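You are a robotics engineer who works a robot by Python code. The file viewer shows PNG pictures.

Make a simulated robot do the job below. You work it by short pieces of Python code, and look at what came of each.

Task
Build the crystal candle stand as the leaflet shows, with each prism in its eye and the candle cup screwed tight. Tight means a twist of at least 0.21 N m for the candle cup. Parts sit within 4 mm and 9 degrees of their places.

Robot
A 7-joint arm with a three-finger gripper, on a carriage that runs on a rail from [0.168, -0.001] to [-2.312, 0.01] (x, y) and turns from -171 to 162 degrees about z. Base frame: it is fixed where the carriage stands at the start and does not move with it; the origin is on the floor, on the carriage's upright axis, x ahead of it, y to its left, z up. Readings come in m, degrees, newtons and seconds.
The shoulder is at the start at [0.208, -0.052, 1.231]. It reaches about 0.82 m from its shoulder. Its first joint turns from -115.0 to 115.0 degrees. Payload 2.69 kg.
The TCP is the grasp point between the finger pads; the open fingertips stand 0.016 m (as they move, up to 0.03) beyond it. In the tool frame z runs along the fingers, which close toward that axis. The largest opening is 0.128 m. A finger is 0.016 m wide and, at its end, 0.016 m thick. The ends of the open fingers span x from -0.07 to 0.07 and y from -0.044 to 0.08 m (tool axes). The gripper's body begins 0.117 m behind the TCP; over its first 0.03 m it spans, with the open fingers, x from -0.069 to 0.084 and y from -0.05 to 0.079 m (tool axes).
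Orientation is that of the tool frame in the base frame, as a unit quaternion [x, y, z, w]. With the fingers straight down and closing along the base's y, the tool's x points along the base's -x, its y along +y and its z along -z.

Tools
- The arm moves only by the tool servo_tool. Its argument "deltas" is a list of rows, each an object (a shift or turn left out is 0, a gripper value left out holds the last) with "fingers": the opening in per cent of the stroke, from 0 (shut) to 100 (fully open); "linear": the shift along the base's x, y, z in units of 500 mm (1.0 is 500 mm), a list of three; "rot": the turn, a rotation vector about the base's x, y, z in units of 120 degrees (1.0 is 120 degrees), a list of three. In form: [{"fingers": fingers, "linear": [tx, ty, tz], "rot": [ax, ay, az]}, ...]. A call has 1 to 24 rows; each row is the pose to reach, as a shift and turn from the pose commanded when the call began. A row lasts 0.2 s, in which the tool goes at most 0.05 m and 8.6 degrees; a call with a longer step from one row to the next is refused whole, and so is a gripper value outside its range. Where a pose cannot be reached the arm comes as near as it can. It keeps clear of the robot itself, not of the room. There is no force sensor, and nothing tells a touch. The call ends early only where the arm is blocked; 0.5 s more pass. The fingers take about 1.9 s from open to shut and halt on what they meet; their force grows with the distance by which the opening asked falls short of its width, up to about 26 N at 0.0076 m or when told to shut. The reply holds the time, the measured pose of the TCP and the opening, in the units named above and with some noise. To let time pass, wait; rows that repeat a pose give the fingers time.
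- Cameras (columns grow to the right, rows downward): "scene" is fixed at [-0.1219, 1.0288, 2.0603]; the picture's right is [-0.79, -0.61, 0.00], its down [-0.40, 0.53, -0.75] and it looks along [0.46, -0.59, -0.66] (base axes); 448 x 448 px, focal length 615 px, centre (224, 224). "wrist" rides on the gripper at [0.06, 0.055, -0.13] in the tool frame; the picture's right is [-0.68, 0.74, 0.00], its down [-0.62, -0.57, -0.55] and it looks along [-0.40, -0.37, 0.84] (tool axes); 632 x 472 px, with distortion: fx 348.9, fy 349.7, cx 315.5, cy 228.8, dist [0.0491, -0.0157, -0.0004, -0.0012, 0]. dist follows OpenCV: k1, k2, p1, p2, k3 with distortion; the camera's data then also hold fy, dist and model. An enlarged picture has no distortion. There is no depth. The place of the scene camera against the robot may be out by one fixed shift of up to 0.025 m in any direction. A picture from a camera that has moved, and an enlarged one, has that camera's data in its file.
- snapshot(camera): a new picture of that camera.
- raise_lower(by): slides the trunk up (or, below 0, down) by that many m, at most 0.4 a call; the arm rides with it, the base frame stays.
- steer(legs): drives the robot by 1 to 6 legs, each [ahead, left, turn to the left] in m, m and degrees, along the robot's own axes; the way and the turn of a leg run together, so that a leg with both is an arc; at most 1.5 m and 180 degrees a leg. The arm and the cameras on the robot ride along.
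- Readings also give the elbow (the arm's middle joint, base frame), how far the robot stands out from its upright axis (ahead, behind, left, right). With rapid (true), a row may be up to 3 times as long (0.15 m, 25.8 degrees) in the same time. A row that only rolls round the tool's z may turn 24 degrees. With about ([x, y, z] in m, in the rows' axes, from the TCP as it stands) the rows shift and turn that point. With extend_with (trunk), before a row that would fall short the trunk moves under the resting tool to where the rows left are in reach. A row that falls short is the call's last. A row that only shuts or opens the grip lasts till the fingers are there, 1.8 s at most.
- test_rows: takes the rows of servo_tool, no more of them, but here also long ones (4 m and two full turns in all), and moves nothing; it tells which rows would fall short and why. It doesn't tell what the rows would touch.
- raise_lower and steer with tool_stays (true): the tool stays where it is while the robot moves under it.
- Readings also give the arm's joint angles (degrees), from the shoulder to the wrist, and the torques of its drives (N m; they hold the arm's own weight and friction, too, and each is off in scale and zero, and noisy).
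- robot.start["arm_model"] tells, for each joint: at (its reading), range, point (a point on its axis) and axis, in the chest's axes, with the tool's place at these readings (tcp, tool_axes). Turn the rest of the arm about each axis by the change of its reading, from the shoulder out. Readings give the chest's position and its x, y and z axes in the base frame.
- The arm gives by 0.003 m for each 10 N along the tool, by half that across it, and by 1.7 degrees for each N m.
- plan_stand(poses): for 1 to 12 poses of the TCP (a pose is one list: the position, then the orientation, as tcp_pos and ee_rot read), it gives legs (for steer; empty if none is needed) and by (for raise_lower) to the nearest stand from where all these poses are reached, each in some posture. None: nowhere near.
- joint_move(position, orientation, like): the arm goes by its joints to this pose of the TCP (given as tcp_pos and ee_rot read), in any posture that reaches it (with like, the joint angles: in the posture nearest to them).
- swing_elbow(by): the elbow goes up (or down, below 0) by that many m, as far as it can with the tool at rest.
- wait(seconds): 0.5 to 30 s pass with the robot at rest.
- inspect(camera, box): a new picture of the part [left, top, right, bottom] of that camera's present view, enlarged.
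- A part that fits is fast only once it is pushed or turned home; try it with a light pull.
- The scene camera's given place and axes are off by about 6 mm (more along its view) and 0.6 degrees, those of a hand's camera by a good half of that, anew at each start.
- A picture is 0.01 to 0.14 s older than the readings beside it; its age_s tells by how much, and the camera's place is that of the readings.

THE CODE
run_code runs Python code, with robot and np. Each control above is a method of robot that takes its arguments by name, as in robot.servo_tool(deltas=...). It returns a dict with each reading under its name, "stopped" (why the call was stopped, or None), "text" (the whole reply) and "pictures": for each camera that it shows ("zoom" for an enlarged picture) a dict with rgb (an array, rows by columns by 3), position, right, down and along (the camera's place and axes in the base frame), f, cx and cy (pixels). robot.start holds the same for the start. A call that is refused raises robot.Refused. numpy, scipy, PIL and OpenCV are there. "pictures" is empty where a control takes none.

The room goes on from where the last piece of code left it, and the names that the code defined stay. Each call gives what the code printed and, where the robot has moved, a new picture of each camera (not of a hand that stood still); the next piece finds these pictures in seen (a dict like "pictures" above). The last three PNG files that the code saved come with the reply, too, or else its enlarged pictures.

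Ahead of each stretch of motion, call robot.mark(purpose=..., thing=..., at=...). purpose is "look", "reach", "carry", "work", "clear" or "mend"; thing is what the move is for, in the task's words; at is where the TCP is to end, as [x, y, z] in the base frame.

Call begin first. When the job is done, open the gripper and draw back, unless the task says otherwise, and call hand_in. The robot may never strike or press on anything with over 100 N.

Request:
begin()

```text
The code runs in /workdir/runs/start0.
t: 0.0
tcp_pos: [0.4419, -0.2932, 1.168]
ee_rot: [0.0, 1.0, 0.0, 0.0]
grip_width: 0.1283
joint angles: [19.3, 26.5, 15.3, 100.3, -21.3, 75.9, -67.1]
joint torques: [0.04, 0.45, -9.95, -5.34, 0.02, 0.01, -0.03]
elbow: [0.287, -0.1329, 1.5189]
trunk travel left (down, up): [-0.868, 0.122]
robot x, y, heading: [0.0007, -0.0026, 0.2]
stands out: [0.522, 2.522, 0.226, 0.346]
chest position: [0.0005, 0.0002, 1.2519]
chest axes: [[1.0, 0.0, 0.0], [0.0, 1.0, 0.0], [0.0, 0.0, 1.0]]
at 0 s; pictures: scene, wrist
```

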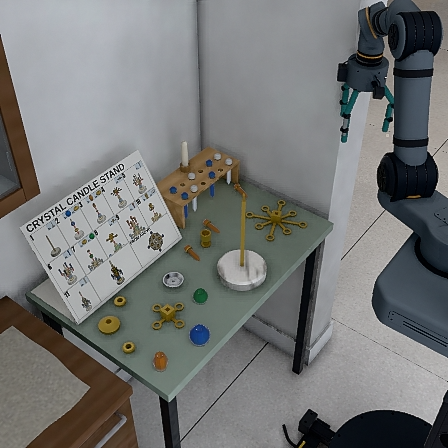

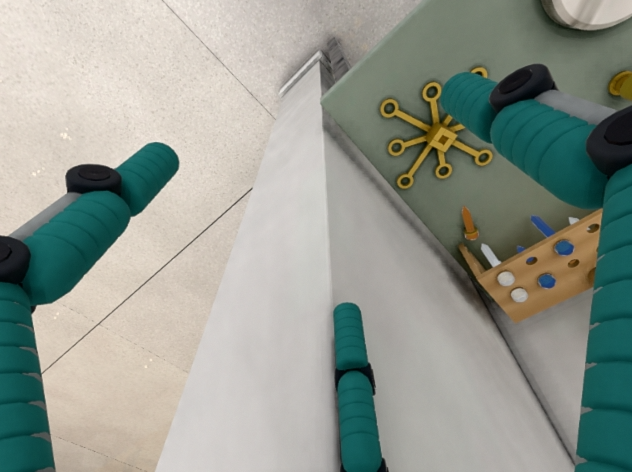

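```python
import numpy as np, cv2
from PIL import Image
print(robot.start.keys())
print(robot.start['arm_model'])
print(robot.start['text'])
for k,v in robot.start['pictures'].items():
    print(k,{a:b for a,b in v.items() if a!='rgb'})
r=robot.inspect(camera='scene',box=[15,145,195,325])
print(r['text'])
z=r['pictures']['zoom']; print(z['rgb'].shape)
Image.fromarray(z['rgb']).save('leaf.png')
r=robot.inspect(camera='scene',box=[140,130,320,310])
Image.fromarray(r['pictures']['zoom']['rgb']).save('rack.png')
r=robot.inspect(camera='scene',box=[85,245,230,390])
Image.fromarray(r['pictures']['zoom']['rgb']).save('parts.png')
```

```text
dict_keys(['stopped', 'text', 't', 'tcp_pos', 'ee_rot', 'grip_width', 'joint angles', 'joint torques', 'elbow', 'trunk travel left (down, up)', 'robot x, y, heading', 'stands out', 'chest position', 'chest axes', 'pictures', 'arm_model'])
{'at': [19.3, 26.53, 15.34, 100.35, -21.29, 75.85, -67.12], 'range': [[-112.0, 112.0], [-135.0, 135.0], [-18.0, 155.0], [2.0, 147.0], [-164.0, 164.0], [-164.0, 164.0], [-172.0, 172.0]], 'point': [[0.06, 0.0, -0.1], [0.2082, -0.0519, -0.02], [0.2082, -0.0519, 0.0], [0.2847, -0.1307, 0.2677], [0.3421, -0.1898, 0.267], [0.4417, -0.2923, 0.1983], [0.4417, -0.2923, 0.1283]], 'axis': [[0.0, 0.0, -1.0], [0.0, 0.0, -1.0], [0.7173, 0.6968, 0.0], [0.7173, 0.6968, 0.0], [0.628, -0.6464, -0.4334], [0.7978, 0.3366, -0.5002], [0.0, 0.0, -1.0]], 'slides': [False, False, False, False, False, False, False], 'tcp': [0.4417, -0.2923, -0.0817], 'tool_axes': [[-1.0, 0.0, 0.0], [0.0, 1.0, 0.0], [0.0, 0.0, -1.0]]}
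t: 0.0
tcp_pos: [0.4419, -0.2932, 1.168]
ee_rot: [0.0, 1.0, 0.0, 0.0]
grip_width: 0.1283
joint angles: [19.3, 26.5, 15.3, 100.3, -21.3, 75.9, -67.1]
joint torques: [0.04, 0.45, -9.95, -5.34, 0.02, 0.01, -0.03]
elbow: [0.287, -0.1329, 1.5189]
trunk travel left (down, up): [-0.868, 0.122]
robot x, y, heading: [0.0007, -0.0026, 0.2]
stands out: [0.522, 2.522, 0.226, 0.346]
chest position: [0.0005, 0.0002, 1.2519]
chest axes: [[1.0, 0.0, 0.0], [0.0, 1.0, 0.0], [0.0, 0.0, 1.0]]
scene {'position': array([-0.1219,  1.0288,  2.0603]), 'right': array([-0.7929, -0.6094,  0.    ]), 'down': array([-0.4045,  0.5263, -0.748 ]), 'along': array([ 0.4558, -0.593 , -0.6638]), 'f': 615.4, 'cx': 224.0, 'cy': 224.0, 'age_s': 0.1}
wrist {'position': array([ 0.3819, -0.238 ,  1.2987]), 'right': array([6.767e-01, 7.364e-01, 2.000e-04]), 'down': array([ 0.6159, -0.5661,  0.548 ]), 'along': array([ 0.4036, -0.3707, -0.8365]), 'f': 348.9, 'cx': 315.5, 'cy': 228.8, 'fy': 349.7, 'dist': array([ 0.0491, -0.0157, -0.0004, -0.0012,  0.    ]), 'model': 'radial', 'age_s': 0.107}
2.49 times; it has an f, cx and cy of its own
(448, 448, 3)
at 0 s; pictures: leaf.png, rack.png, parts.png
```

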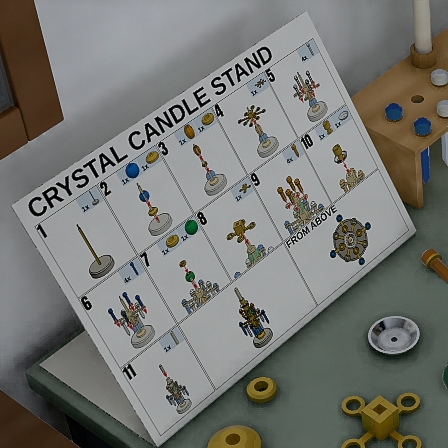

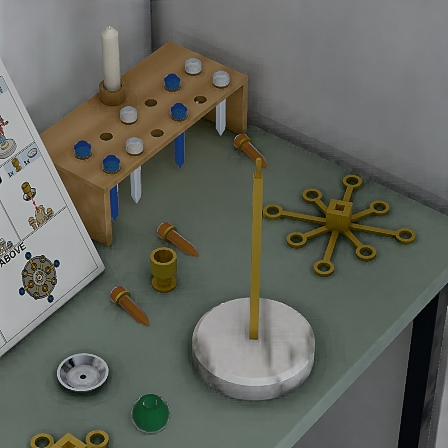

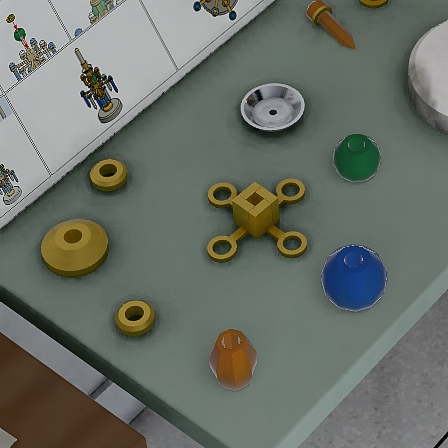

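```python
def zoom(cam,box):
    r=robot.inspect(camera=cam,box=[float(b) if b!=int(b) else int(b) for b in box]); return r['pictures']['zoom']
def mosaic(x0,y0,nx,ny,step=74):
    S=448/74
    out=np.zeros((448*ny,448*nx,3),np.uint8)
    for j in range(ny):
        for i in range(nx):
            z=zoom('scene',[x0+i*step,y0+j*step,x0+(i+1)*step,y0+(j+1)*step])
            out[j*448:(j+1)*448,i*448:(i+1)*448]=z['rgb']
    return out
z=zoom('scene',[15,145,89,219]); print({a:b for a,b in z.items() if a!='rgb'}, z['rgb'].shape)
M=mosaic(10,130,5,4)
Image.fromarray(M).save('mosaic.png')
S=448/74
# leaflet corners (orig px)
c=np.array([[13,204],[305,12],[414,233],[157,444]])/448*180+[15,145]
src=((c-[10,130])*S).astype(np.float32)
W,H=1500,1100
T=cv2.getPerspectiveTransform(src,np.float32([[0,0],[W,0],[W,H],[0,H]]))
L=cv2.warpPerspective(M,T,(W,H),flags=cv2.INTER_CUBIC)
Image.fromarray(L).save('leaf_rect.png')
```

```text
{'position': array([-0.1219,  1.0288,  2.0603]), 'right': array([-0.7929, -0.6094,  0.    ]), 'down': array([-0.4045,  0.5263, -0.748 ]), 'along': array([ 0.4558, -0.593 , -0.6638]), 'f': 3725.9, 'cx': 1265.3, 'cy': 478.3, 'age_s': 0.1} (448, 448, 3)
at 0 s; pictures: leaf_rect.png
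```

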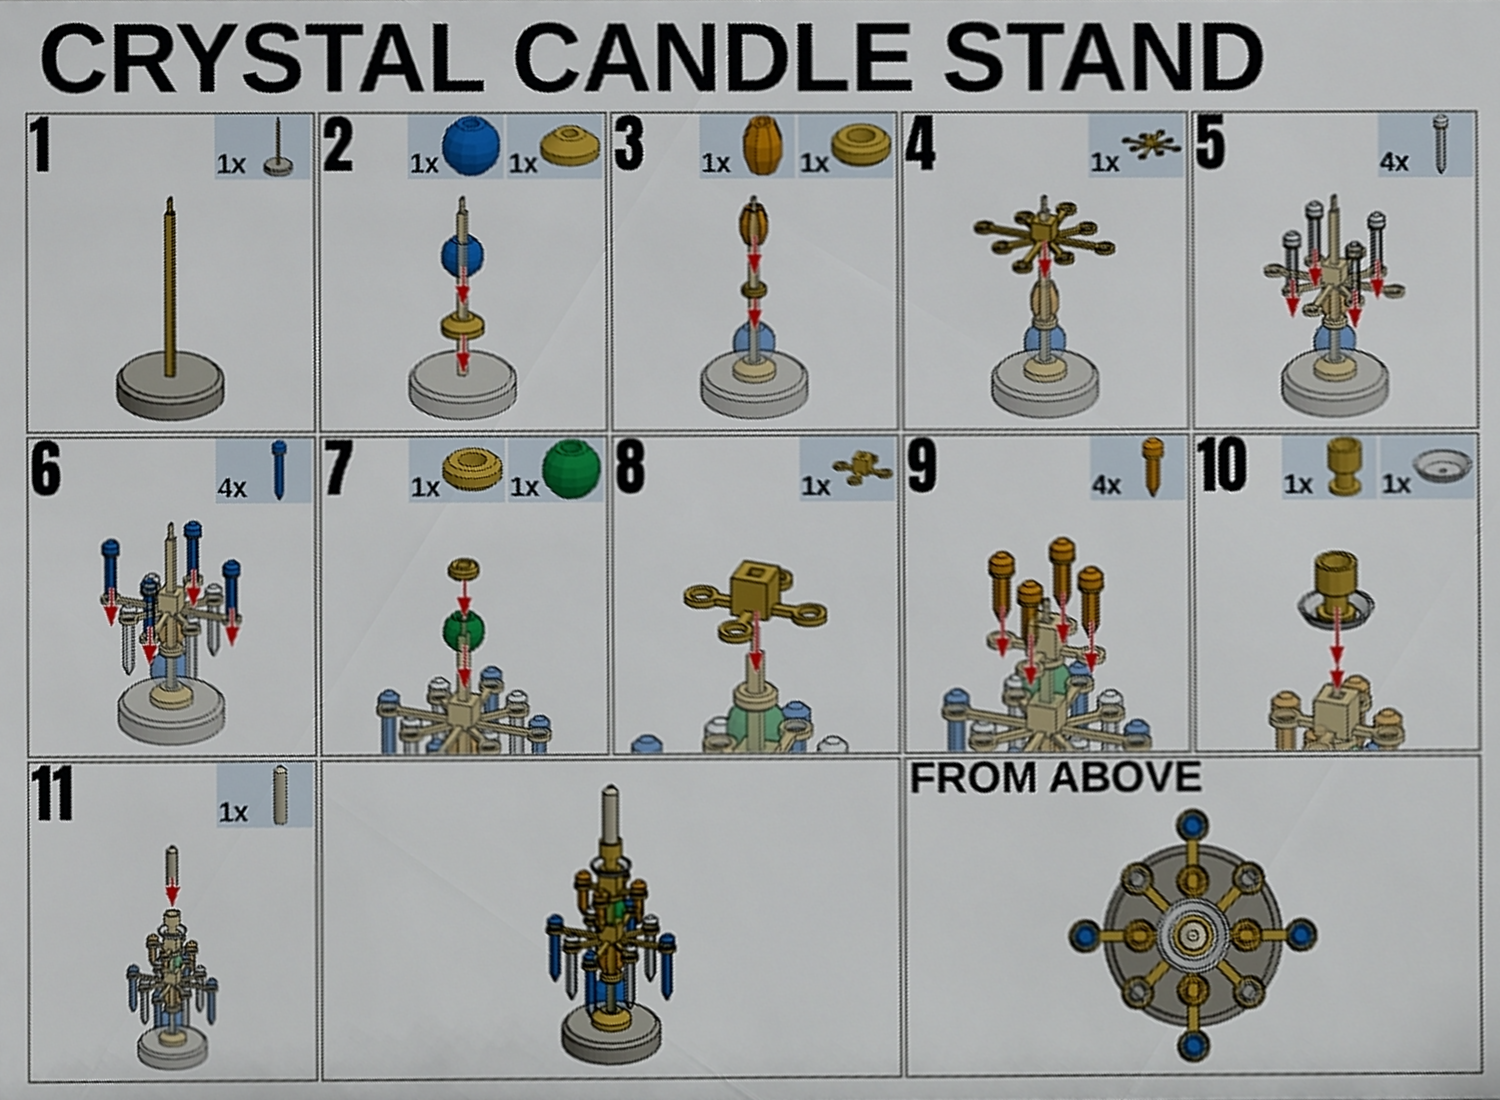

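```python
Image.fromarray(M[:1100,800:2100]).save('m1.png')
Image.fromarray(M[700:1650,300:1700]).save('m2.png')
Image.fromarray(cv2.resize(L[430:760,600:1490],None,fx=1.7,fy=1.7,interpolation=cv2.INTER_CUBIC)).save('l2.png')
```

```text
at 0 s; pictures: m1.png, m2.png, l2.png
```

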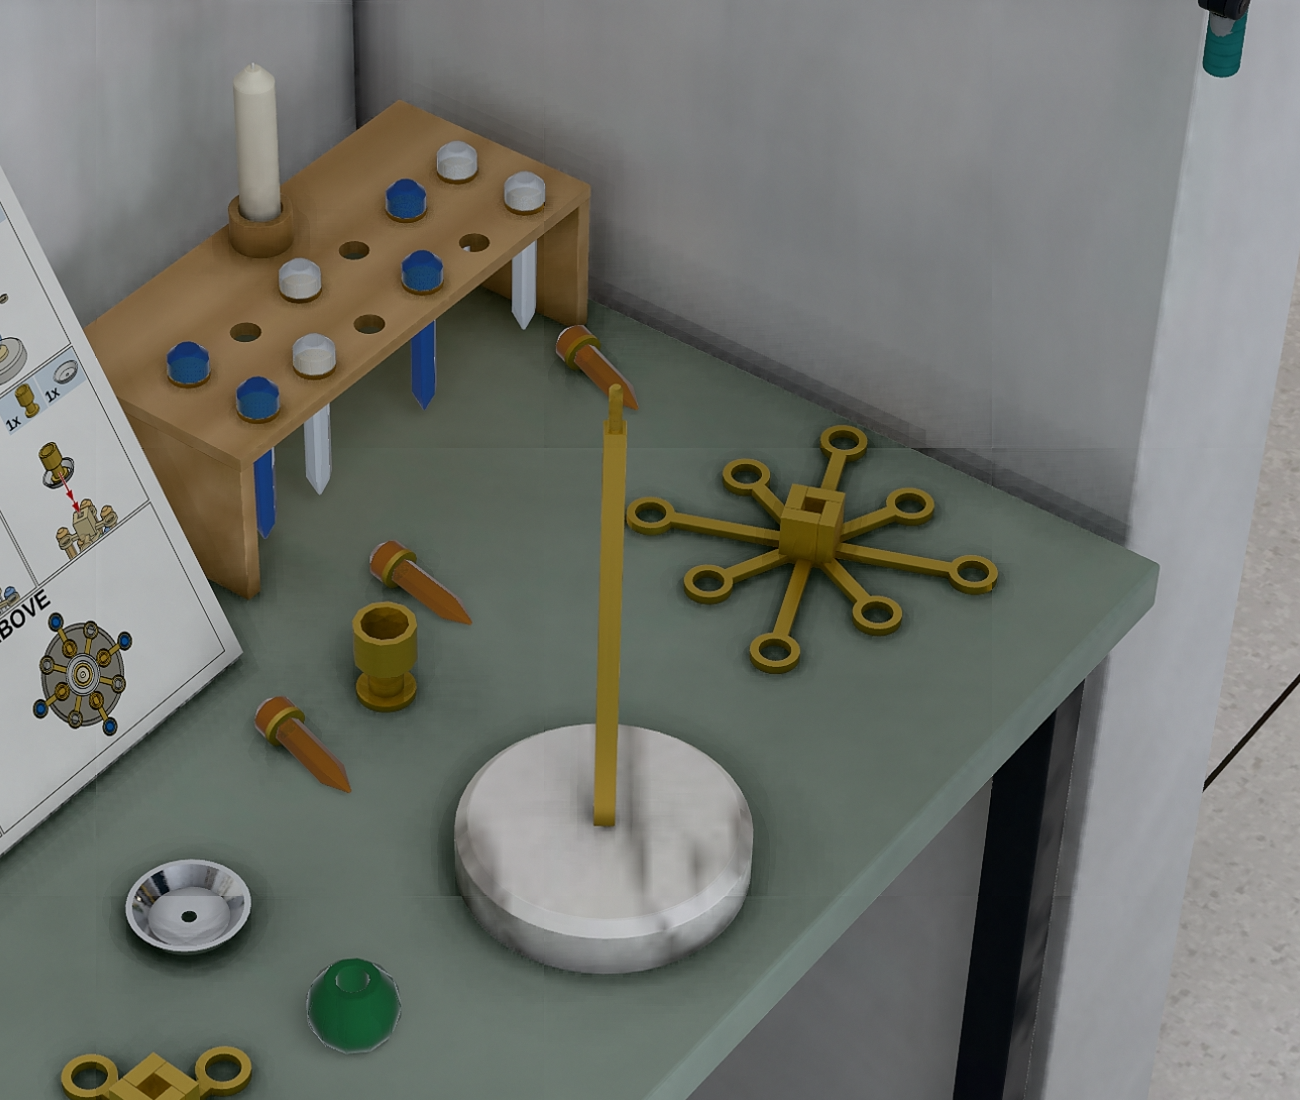

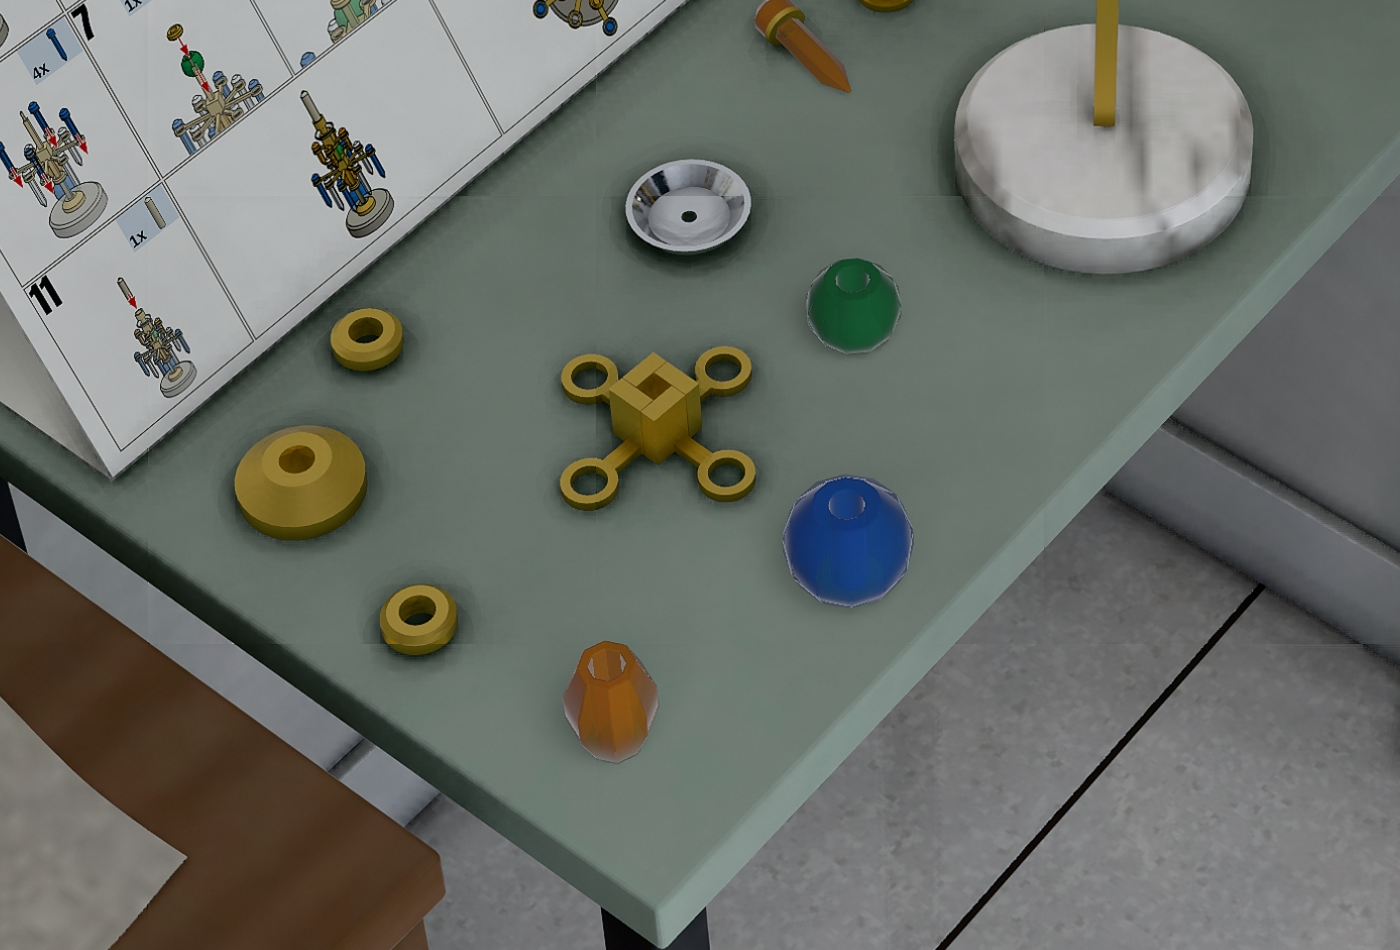

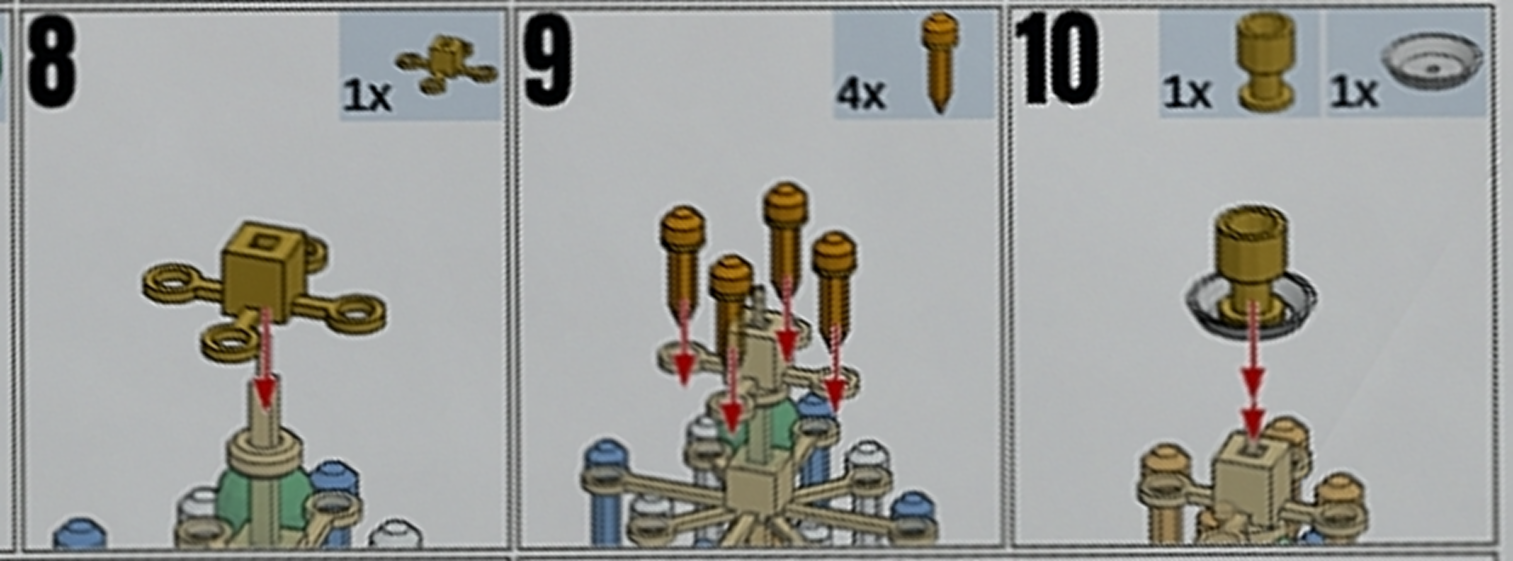

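```python
W0=robot.start['pictures']['wrist']
z1=zoom('wrist',[360,40,520,200]); z2=zoom('wrist',[440,170,620,340]); z3=zoom('wrist',[490,0,632,130])
for i,z in enumerate([z1,z2,z3]):
    print({a:b for a,b in z.items() if a!='rgb'},z['rgb'].shape)
    Image.fromarray(z['rgb']).save(f'w{i}.png')
```

```text
{'position': array([ 0.3819, -0.238 ,  1.2987]), 'right': array([6.767e-01, 7.364e-01, 2.000e-04]), 'down': array([ 0.6159, -0.5661,  0.548 ]), 'along': array([ 0.4036, -0.3707, -0.8365]), 'f': 1046.5, 'cx': -52.8, 'cy': 557.3, 'age_s': 0.107} (472, 632, 3)
{'position': array([ 0.3819, -0.238 ,  1.2987]), 'right': array([6.767e-01, 7.364e-01, 2.000e-04]), 'down': array([ 0.6159, -0.5661,  0.548 ]), 'along': array([ 0.4036, -0.3707, -0.8365]), 'f': 979.7, 'cx': -265.7, 'cy': 163.6, 'age_s': 0.107} (472, 632, 3)
{'position': array([ 0.3819, -0.238 ,  1.2987]), 'right': array([6.767e-01, 7.364e-01, 2.000e-04]), 'down': array([ 0.6159, -0.5661,  0.548 ]), 'along': array([ 0.4036, -0.3707, -0.8365]), 'f': 1297.9, 'cx': -557.3, 'cy': 828.5, 'age_s': 0.107} (472, 632, 3)
at 0 s; pictures: w0.png, w1.png, w2.png
```

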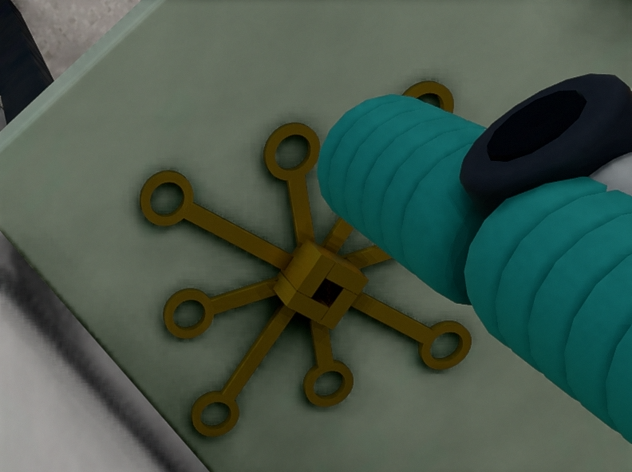

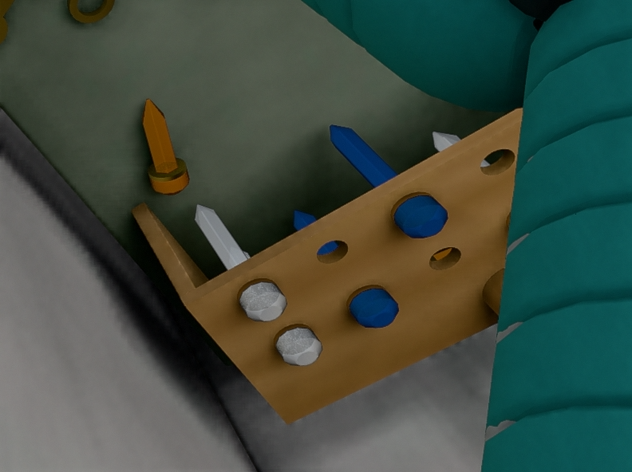

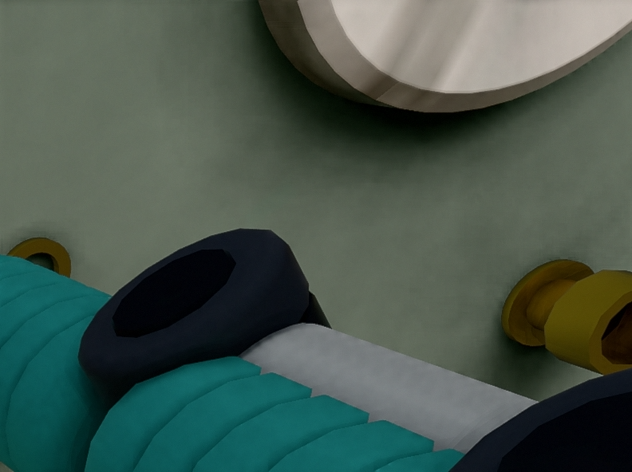

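```python
SC=robot.start['pictures']['scene']
def ray(cam,u,v):
    if 'dist' in cam and cam.get('dist') is not None:
        K=np.array([[cam['f'],0,cam['cx']],[0,cam.get('fy',cam['f']),cam['cy']],[0,0,1]])
        x,y=cv2.undistortPoints(np.array([[[u,v]]],float),K,np.array(cam['dist']))[0,0]
    else:
        x=(u-cam['cx'])/cam['f']; y=(v-cam['cy'])/cam.get('fy',cam['f'])
    d=np.array(cam['right'])*x+np.array(cam['down'])*y+np.array(cam['along'])
    return np.array(cam['position'],float),d/np.linalg.norm(d)
def proj(cam,P):
    P=np.atleast_2d(np.array(P,float))-cam['position']
    X=P@np.array([cam['right'],cam['down'],cam['along']]).T
    x=X[:,0]/X[:,2]; y=X[:,1]/X[:,2]
    if 'dist' in cam and cam.get('dist') is not None:
        k1,k2,p1,p2,k3=cam['dist']; r2=x*x+y*y; f=1+k1*r2+k2*r2*r2+k3*r2**3
        x,y=x*f+2*p1*x*y+p2*(r2+2*x*x), y*f+p1*(r2+2*y*y)+2*p2*x*y
    return np.c_[x*cam['f']+cam['cx'],y*cam.get('fy',cam['f'])+cam['cy']]
def tri(rays):
    A=np.zeros((3,3));b=np.zeros(3)
    for o,d in rays:
        Pm=np.eye(3)-np.outer(d,d);A+=Pm;b+=Pm@o
    p=np.linalg.solve(A,b)
    return p,[float(np.linalg.norm(np.cross(p-o,d))) for o,d in rays]
def onz(r,z):
    o,d=r; return o+d*(z-o[2])/d[2]
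MC={k:v for k,v in SC.items() if k!='rgb'}; MC['f']=SC['f']*S; MC['cx']=(224-10)*S; MC['cy']=(224-130)*S
def m1(u,v): return ray(MC,u+800,v)
def m2(u,v): return ray(MC,u+300,v+700)
np.set_printoptions(precision=4,suppress=True,linewidth=150)
pairs={'eyeA':((973,571),z1,(165,197)),'eyeB':((843,440),z1,(214,413)),'eyeC':((650,512),z1,(446,345)),'eyeD':((909,503),z1,(187,313)),'eyeE':((877,612),z1,(292,151)),'eyeF':((746,473),z1,(328,383)),
'hubtop':((814,504),z1,(328,293)),'ambtip':((637,408),z2,(149,99)),'cleartip':((524,329),z2,(198,205)),'bluetip':((425,409),z2,(331,126)),'hole':((474,242),z2,(332,251)),'hole2':((354,250),z2,(446,258)),'hole3':((369,323),z2,(497,162)),'rackcorner':((400,100),z2,(290,424))}
for k,(a,z,b) in pairs.items():
    print(k,*tri([m1(*a),ray(z,*b)]))
z4=zoom('wrist',[545,235,605,285]); Image.fromarray(z4['rgb']).save('w4.png')
```

```text
eyeA [ 0.5486 -0.2484  0.7954] [0.003370897558695093, 0.003370897558694914]
eyeB [ 0.659  -0.296   0.7936] [0.004463408854779607, 0.004463408854779514]
eyeC [ 0.7078 -0.1869  0.7922] [0.0038003767239791495, 0.003800376723978974]
eyeD [ 0.6033 -0.2741  0.7942] [0.004059262748175242, 0.004059262748175292]
eyeE [ 0.5714 -0.1933  0.7941] [0.0030059069187114776, 0.0030059069187115153]
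eyeF [ 0.685  -0.2424  0.7931] [0.0041927696471071, 0.00419276964710715]
hubtop [ 0.6282 -0.2179  0.8193] [0.0028962703954640776, 0.002896270395464143]
ambtip [ 0.7628 -0.2507  0.7933] [0.0037610270905927713, 0.003761027090592514]
cleartip [ 0.8521 -0.2671  0.7942] [0.0036886936569114253, 0.0036886936569113645]
bluetip [ 0.8525 -0.1795  0.7942] [0.003323722563887242, 0.003323722563887214]
hole [ 0.853  -0.2236  0.8783] [0.004014668305487402, 0.0040146683054873055]
hole2 [ 0.8993 -0.1795  0.8785] [0.0035711791599778997, 0.003571179159978081]
hole3 [ 0.8535 -0.1358  0.8785] [0.003527199802794823, 0.003527199802794805]
rackcorner [ 0.9669 -0.3024  0.8784] [0.0037622013872171804, 0.0037622013872169913]
at 0 s; pictures: w4.png
```

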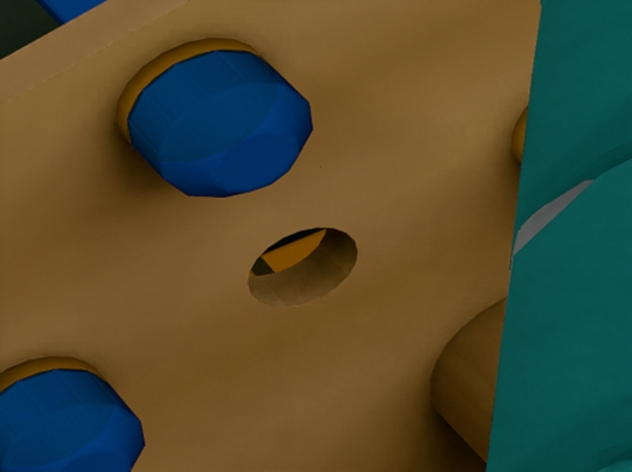

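```python
print('amber4',onz(ray(z4,295,250),0.795))
def ortho(cam,img,z,xr,yr,res=0.001):
    # picture: up = +x, left = +y
    xs=np.arange(xr[1],xr[0],-res); ys=np.arange(yr[1],yr[0],-res)
    X,Y=np.meshgrid(xs,ys,indexing='ij')
    uv=proj(cam,np.c_[X.ravel(),Y.ravel(),np.full(X.size,z)]).astype(np.float32)
    o=cv2.remap(img,uv[:,0].reshape(X.shape),uv[:,1].reshape(X.shape),cv2.INTER_LINEAR)
    return o
def grid(o,xr,yr,res,step=0.1):
    o=o.copy()
    for x in np.arange(np.ceil(xr[0]/step)*step,xr[1],step):
        r=int(round((xr[1]-x)/res)); cv2.line(o,(0,r),(o.shape[1],r),(255,0,0),1); cv2.putText(o,f'{x:.2f}',(2,r-2),0,0.45,(255,255,0),1)
    for y in np.arange(np.ceil(yr[0]/step)*step,yr[1],step):
        c=int(round((yr[1]-y)/res)); cv2.line(o,(c,0),(c,o.shape[0]),(255,0,0),1); cv2.putText(o,f'{y:.2f}',(c+2,12),0,0.45,(255,255,0),1)
    return o
xr=(0.35,1.2); yr=(-0.45,0.65)
o=ortho(MC,M,0.788,xr,yr,0.0008)
Image.fromarray(grid(o,xr,yr,0.0008)).save('top.png')
for n,p in dict(c_fr=m1(1158,565),c_fl=m2(658,910),c_bl=ray(SC,25,294),wallcorner=m1(355,50)).items(): print(n,onz(p,0.788))
```

```text
amber4 [ 0.9906 -0.1677  0.795 ]
c_fr [ 0.4831 -0.3182  0.788 ]
c_fl [0.4825 0.4592 0.788 ]
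c_bl [1.0099 0.4578 0.788 ]
wallcorner [ 1.1106 -0.4339  0.788 ]
at 0 s; pictures: top.png
```

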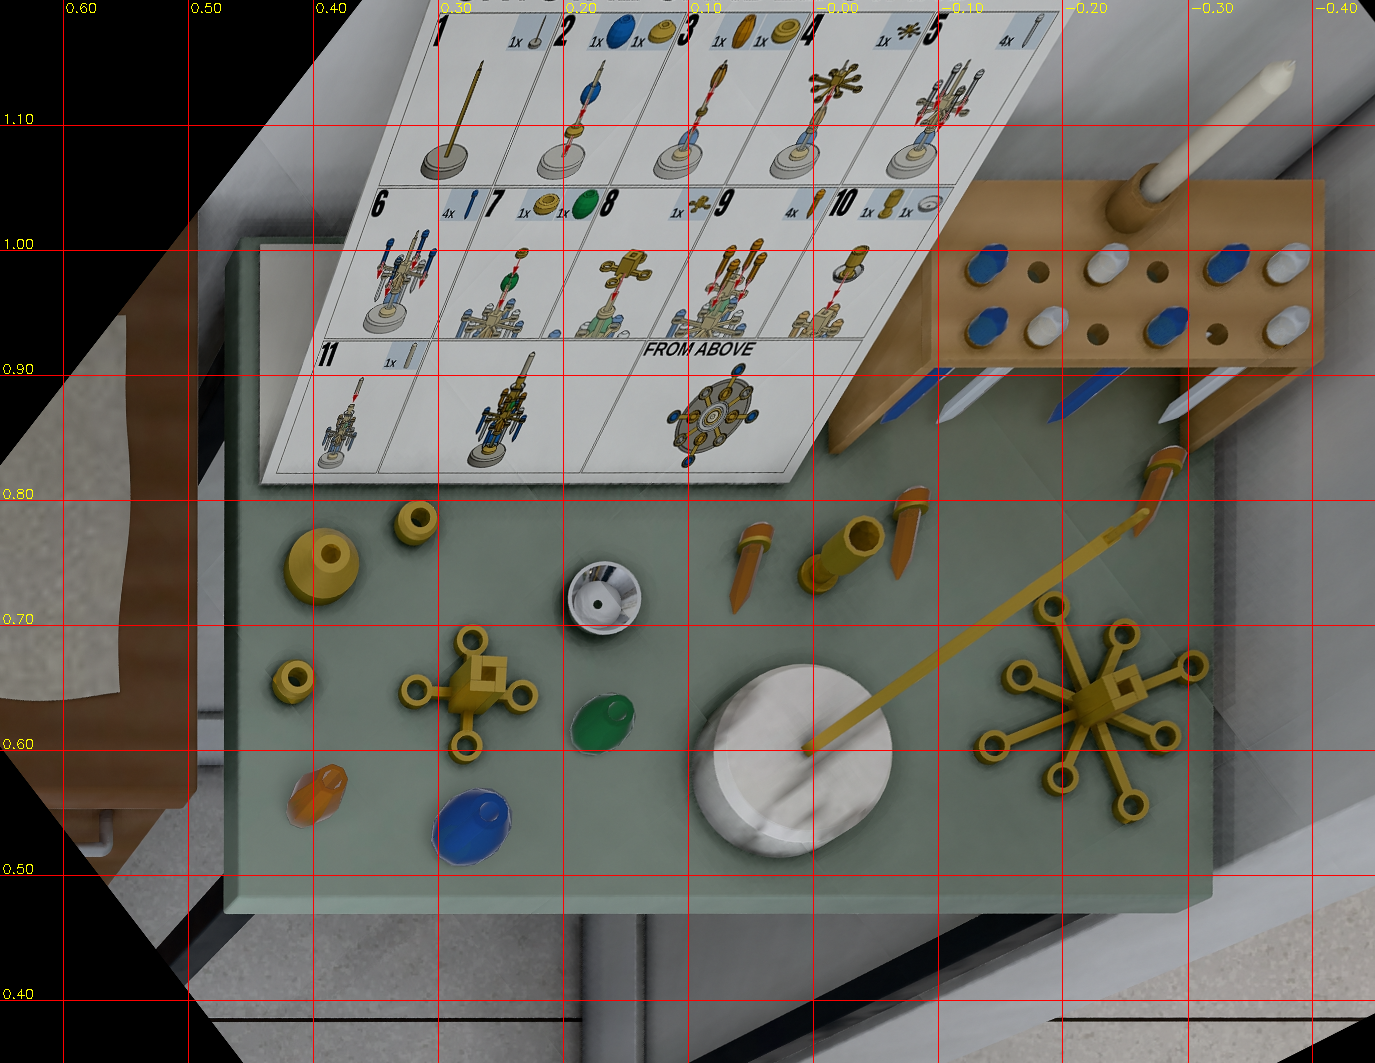

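```python
G=mosaic(300,0,2,2)
Image.fromarray(G).save('grip.png')
GC=dict(MC); GC['cx']=(224-300)*S; GC['cy']=224*S
z=zoom('wrist',[250,20,370,140]); Image.fromarray(z['rgb']).save('wallw.png'); zw=z
z=zoom('scene',[270,290,370,390]); Image.fromarray(z['rgb']).save('walls.png'); zs=z
print(proj(GC,[robot.start['tcp_pos'],W0['position']]))
```

```text
[[357.8915 771.253 ]
 [473.6298 602.0814]]
at 0 s; pictures: grip.png, wallw.png, walls.png
```

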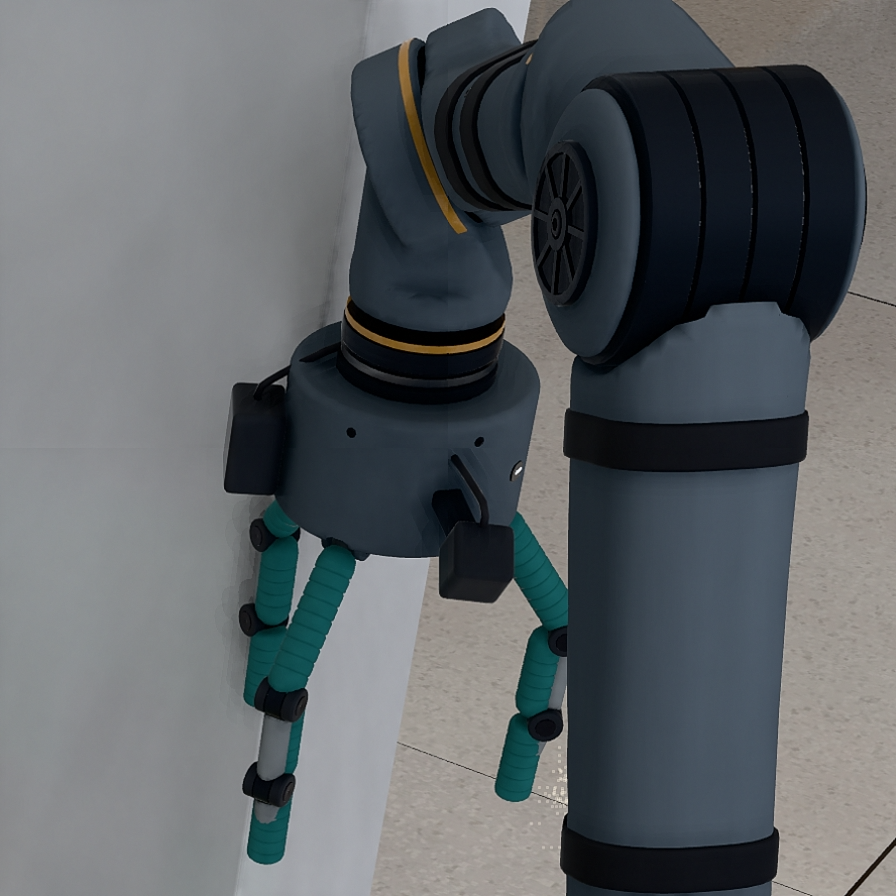

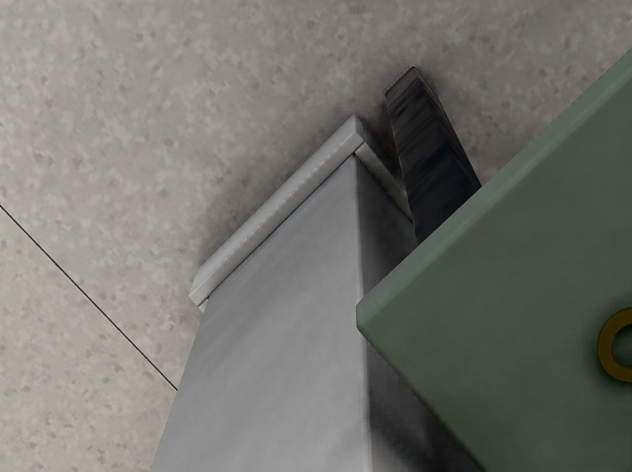

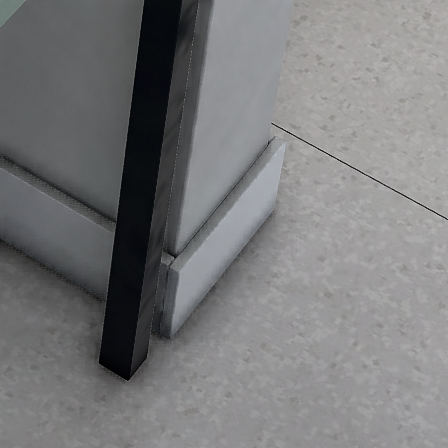

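```python
print(tri([ray(zw,355,152),ray(zs,177,256)]), onz(ray(zs,170,338),0), onz(ray(zs,277,205),0),onz(ray(zs,128,380),0))
# wall vertical edge: intersect planes
def plane(c,a,b):
    o,d1=ray(c,*a);_,d2=ray(c,*b);n=np.cross(d1,d2);n/=np.linalg.norm(n);return n,n@o
n1,c1=plane(W0,(322,70),(333,300)); n2,c2=plane(MC,(1128+800,540),(1198+800,60))
for zz in (0.1,0.8,1.1):
    print(zz,np.linalg.solve([n1[:2],n2[:2]],[c1-n1[2]*zz,c2-n2[2]*zz]))
# back wall: corner edge in scene on y=-0.34
o,d=m1(355,50); print('corner',o+d*(-0.345-o[1])/d[1])
ZT=0.788
def vert(r,xy):
    o,d=r; t=((np.array(xy)-o[:2])@d[:2])/(d[:2]@d[:2]); p=o+d*t; return p[2],np.linalg.norm(p[:2]-xy)
def sz(px,P): return px*((np.array(P)-MC['position'])@MC['along'])/MC['f']
for zb in (0.812,0.815,0.818):
    b=onz(m1(604,821),zb); print('rod base',b, vert(m1(615,385),b[:2]), vert(m1(615,428),b[:2]), sz(298,b),sz(22,b))
```

```text
(array([ 0.5072, -0.334 ,  0.1239]), [0.0010034545738944408, 0.0010034545738944276]) [ 0.5059 -0.3398  0.    ] [ 0.5053 -0.5279  0.    ] [ 0.5119 -0.2794  0.    ]
0.1 [ 0.5023 -0.324 ]
0.8 [ 0.5108 -0.3376]
1.1 [ 0.5145 -0.3435]
corner [ 1.0357 -0.345   0.8653]
rod base [0.5864 0.0238 0.812 ] (np.float64(1.0739289145678166), np.float64(0.0004089066683648004)) (np.float64(1.0504515160082988), np.float64(9.01241251829351e-05)) 0.1397716885842377 0.01031871526460815
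rod base [0.5847 0.0262 0.815 ] (np.float64(1.0762994290725802), np.float64(0.00040792395587188005)) (np.float64(1.052878453004193), np.float64(8.990753271667598e-05)) 0.1394357796955469 0.0102939166218189
rod base [0.583  0.0286 0.818 ] (np.float64(1.078669943577344), np.float64(0.00040694124337879446)) (np.float64(1.055305390000088), np.float64(8.969094025041686e-05)) 0.13909987080685612 0.010269117979029647
at 0 s; pictures: none, as the robot has not moved
```

```python
def crop(img,x0,y0,w,h,k=4,tick=20):
    c=cv2.resize(img[y0:y0+h,x0:x0+w],None,fx=k,fy=k,interpolation=cv2.INTER_CUBIC)
    for x in range((x0//tick+1)*tick,x0+w,tick):
        X=int((x-x0+0.5)*k); cv2.line(c,(X,0),(X,8),(255,255,0),1)
        if x%(2*tick)==0: cv2.putText(c,str(x),(X-14,20),0,0.4,(255,255,0),1)
    for y in range((y0//tick+1)*tick,y0+h,tick):
        Y=int((y-y0+0.5)*k); cv2.line(c,(0,Y),(8,Y),(255,255,0),1)
        if y%(2*tick)==0: cv2.putText(c,str(y),(10,Y+4),0,0.4,(255,255,0),1)
    return c
def save(n,*ims):
    h=max(i.shape[0] for i in ims)
    Image.fromarray(np.hstack([np.pad(i,((0,h-i.shape[0]),(0,4),(0,0))) for i in ims])).save(n)
save('a.png',crop(M,1330,310,150,200),crop(M,1130,520,160,200))
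save('b.png',crop(M,510,990,220,260),crop(M,660,1260,120,120))
save('c.png',crop(M,840,840,400,240,3))
```

```text
at 0 s; pictures: a.png, b.png, c.png
```

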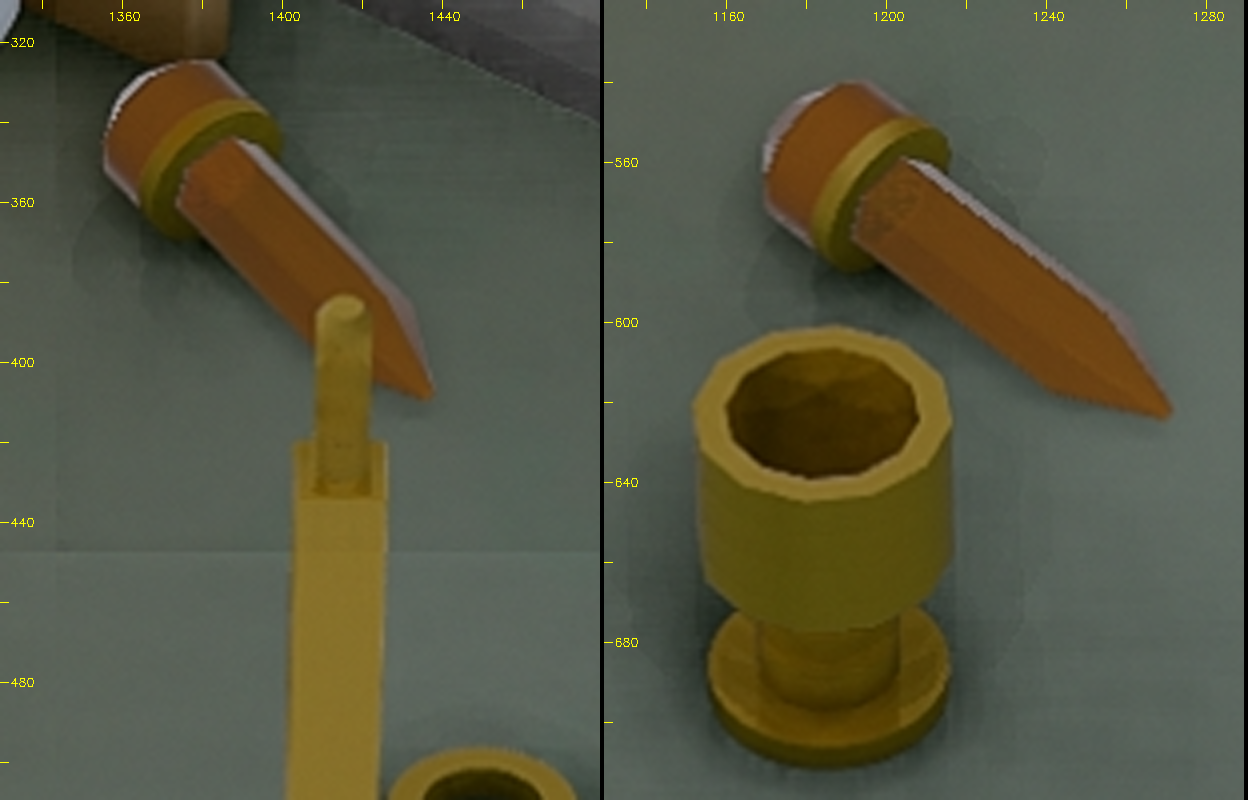

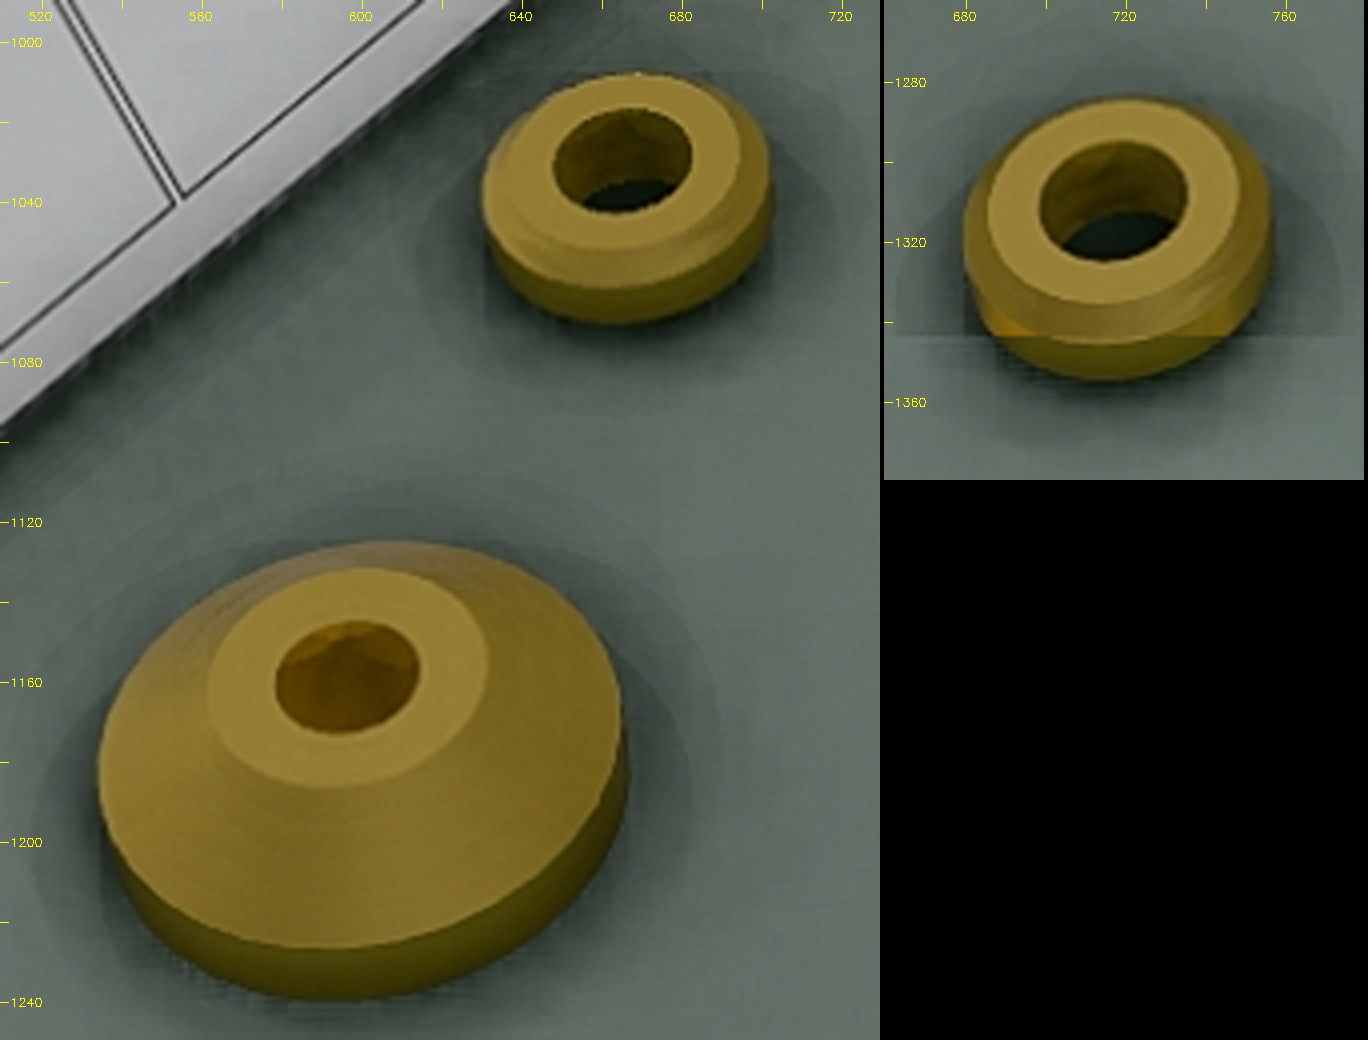

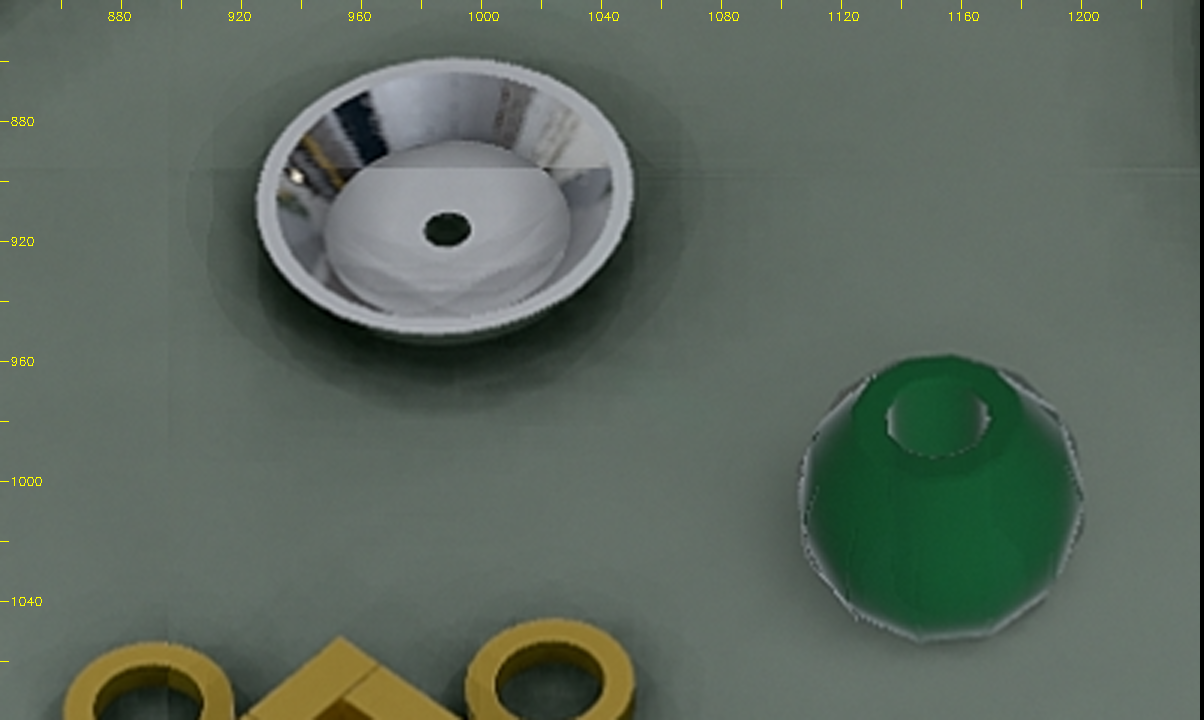

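```python
from scipy.spatial.transform import Rotation as Rot, Slerp
from scipy.optimize import least_squares
AM=robot.start['arm_model']
def fk(q,chest=np.zeros(3),Rc=np.eye(3),pts=False):
    R=np.eye(3);t=np.zeros(3);P=[]
    for i in range(7):
        p=np.array(AM['point'][i]);a=np.array(AM['axis'][i]);a=a/np.linalg.norm(a)
        P.append(R@p+t)
        Ri=Rot.from_rotvec(a*np.radians(q[i]-AM['at'][i])).as_matrix()
        t=R@(p-Ri@p)+t;R=R@Ri
    tcp=R@np.array(AM['tcp'])+t; Rt=R@np.array(AM['tool_axes']).T
    if pts: return Rc@tcp+chest,Rc@Rt,np.array(P)@Rc.T+chest
    return Rc@tcp+chest,Rc@Rt
R0=Rot.from_quat([0,1,0,0])
def ori(yaw,tilt=0,az=0):
    # fingers down, yaw about z; then tilted so that the fingers point toward azimuth az
    a=np.radians(az); ax=np.array([np.sin(a),-np.cos(a),0])
    return Rot.from_rotvec(ax*np.radians(tilt))*Rot.from_euler('z',yaw,degrees=True)*R0
print(ori(0,30,0).apply([0,0,1]))
P=np.array(AM['point']); print(np.linalg.norm(np.diff(P,axis=0),axis=1))
print(fk([0,0,90,2,0,0,0],pts=True))
def pose(p,R): return list(map(float,p))+list(map(float,R.as_quat()))
tests={'collar':([0.742,0.395,0.81],ori(60)),'ring1':([0.778,0.32,0.81],ori(60)),'rod':([0.585,0.026,1.11],ori(70)),'rodlow':([0.585,0.026,0.96],ori(70)),'spider':([0.628,-0.218,0.82],ori(0)),
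'p1':([0.853,-0.267,0.90],ori(0)),'p2':([0.899,-0.267,0.90],ori(0)),'p3':([0.899,-0.05,0.90],ori(0)),'candle':([0.947,-0.16,0.96],ori(0)),'amber4':([0.99,-0.168,0.81],ori(0)),'p2t':([0.899,-0.267,0.90],ori(0,15,-20)),'candlet':([0.947,-0.16,0.96],ori(0,20,-10))}
for k,(p,R) in tests.items():
    try:
        r=robot.plan_stand(poses=[pose(p,R)]); print(k,r['text'])
    except Exception as e: print(k,e)
```

```text
[ 0.5    0.    -0.866]
[0.1762 0.02   0.2894 0.0824 0.1586 0.07  ]
(array([ 1.0183, -0.    , -0.0179]), array([[-0.0349, -0.    ,  0.9994],
       [-0.0001,  1.    ,  0.    ],
       [-0.9994, -0.0001, -0.0349]]), array([[ 0.06  ,  0.    , -0.1   ],
       [ 0.217 , -0.    , -0.02  ],
       [ 0.217 , -0.    ,  0.    ],
       [ 0.5042, -0.    , -0.0351],
       [ 0.58  , -0.    , -0.0026],
       [ 0.7384, -0.    , -0.0081],
       [ 0.8084, -0.    , -0.0106]]))
collar legs: [[0.1655, -0.0007, 0.0], [0.0, 0.0, 30.0]]
by: -0.1
ring1 legs: [[0.1655, -0.0007, 0.0], [0.0, 0.0, 30.0]]
by: -0.1
rod legs: []
by: 0.0
rodlow legs: []
by: 0.0
spider legs: [[0.0699, -0.0003, 0.0]]
by: 0.0
p1 legs: None
by: None
p2 legs: None
by: None
p3 legs: None
by: None
candle legs: None
by: None
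amber4 legs: None
by: None
p2t legs: [[0.1655, -0.0007, 0.0]]
by: 0.0
candlet legs: [[0.1655, -0.0007, 0.0]]
by: 0.0
at 0 s; pictures: scene, wrist
```

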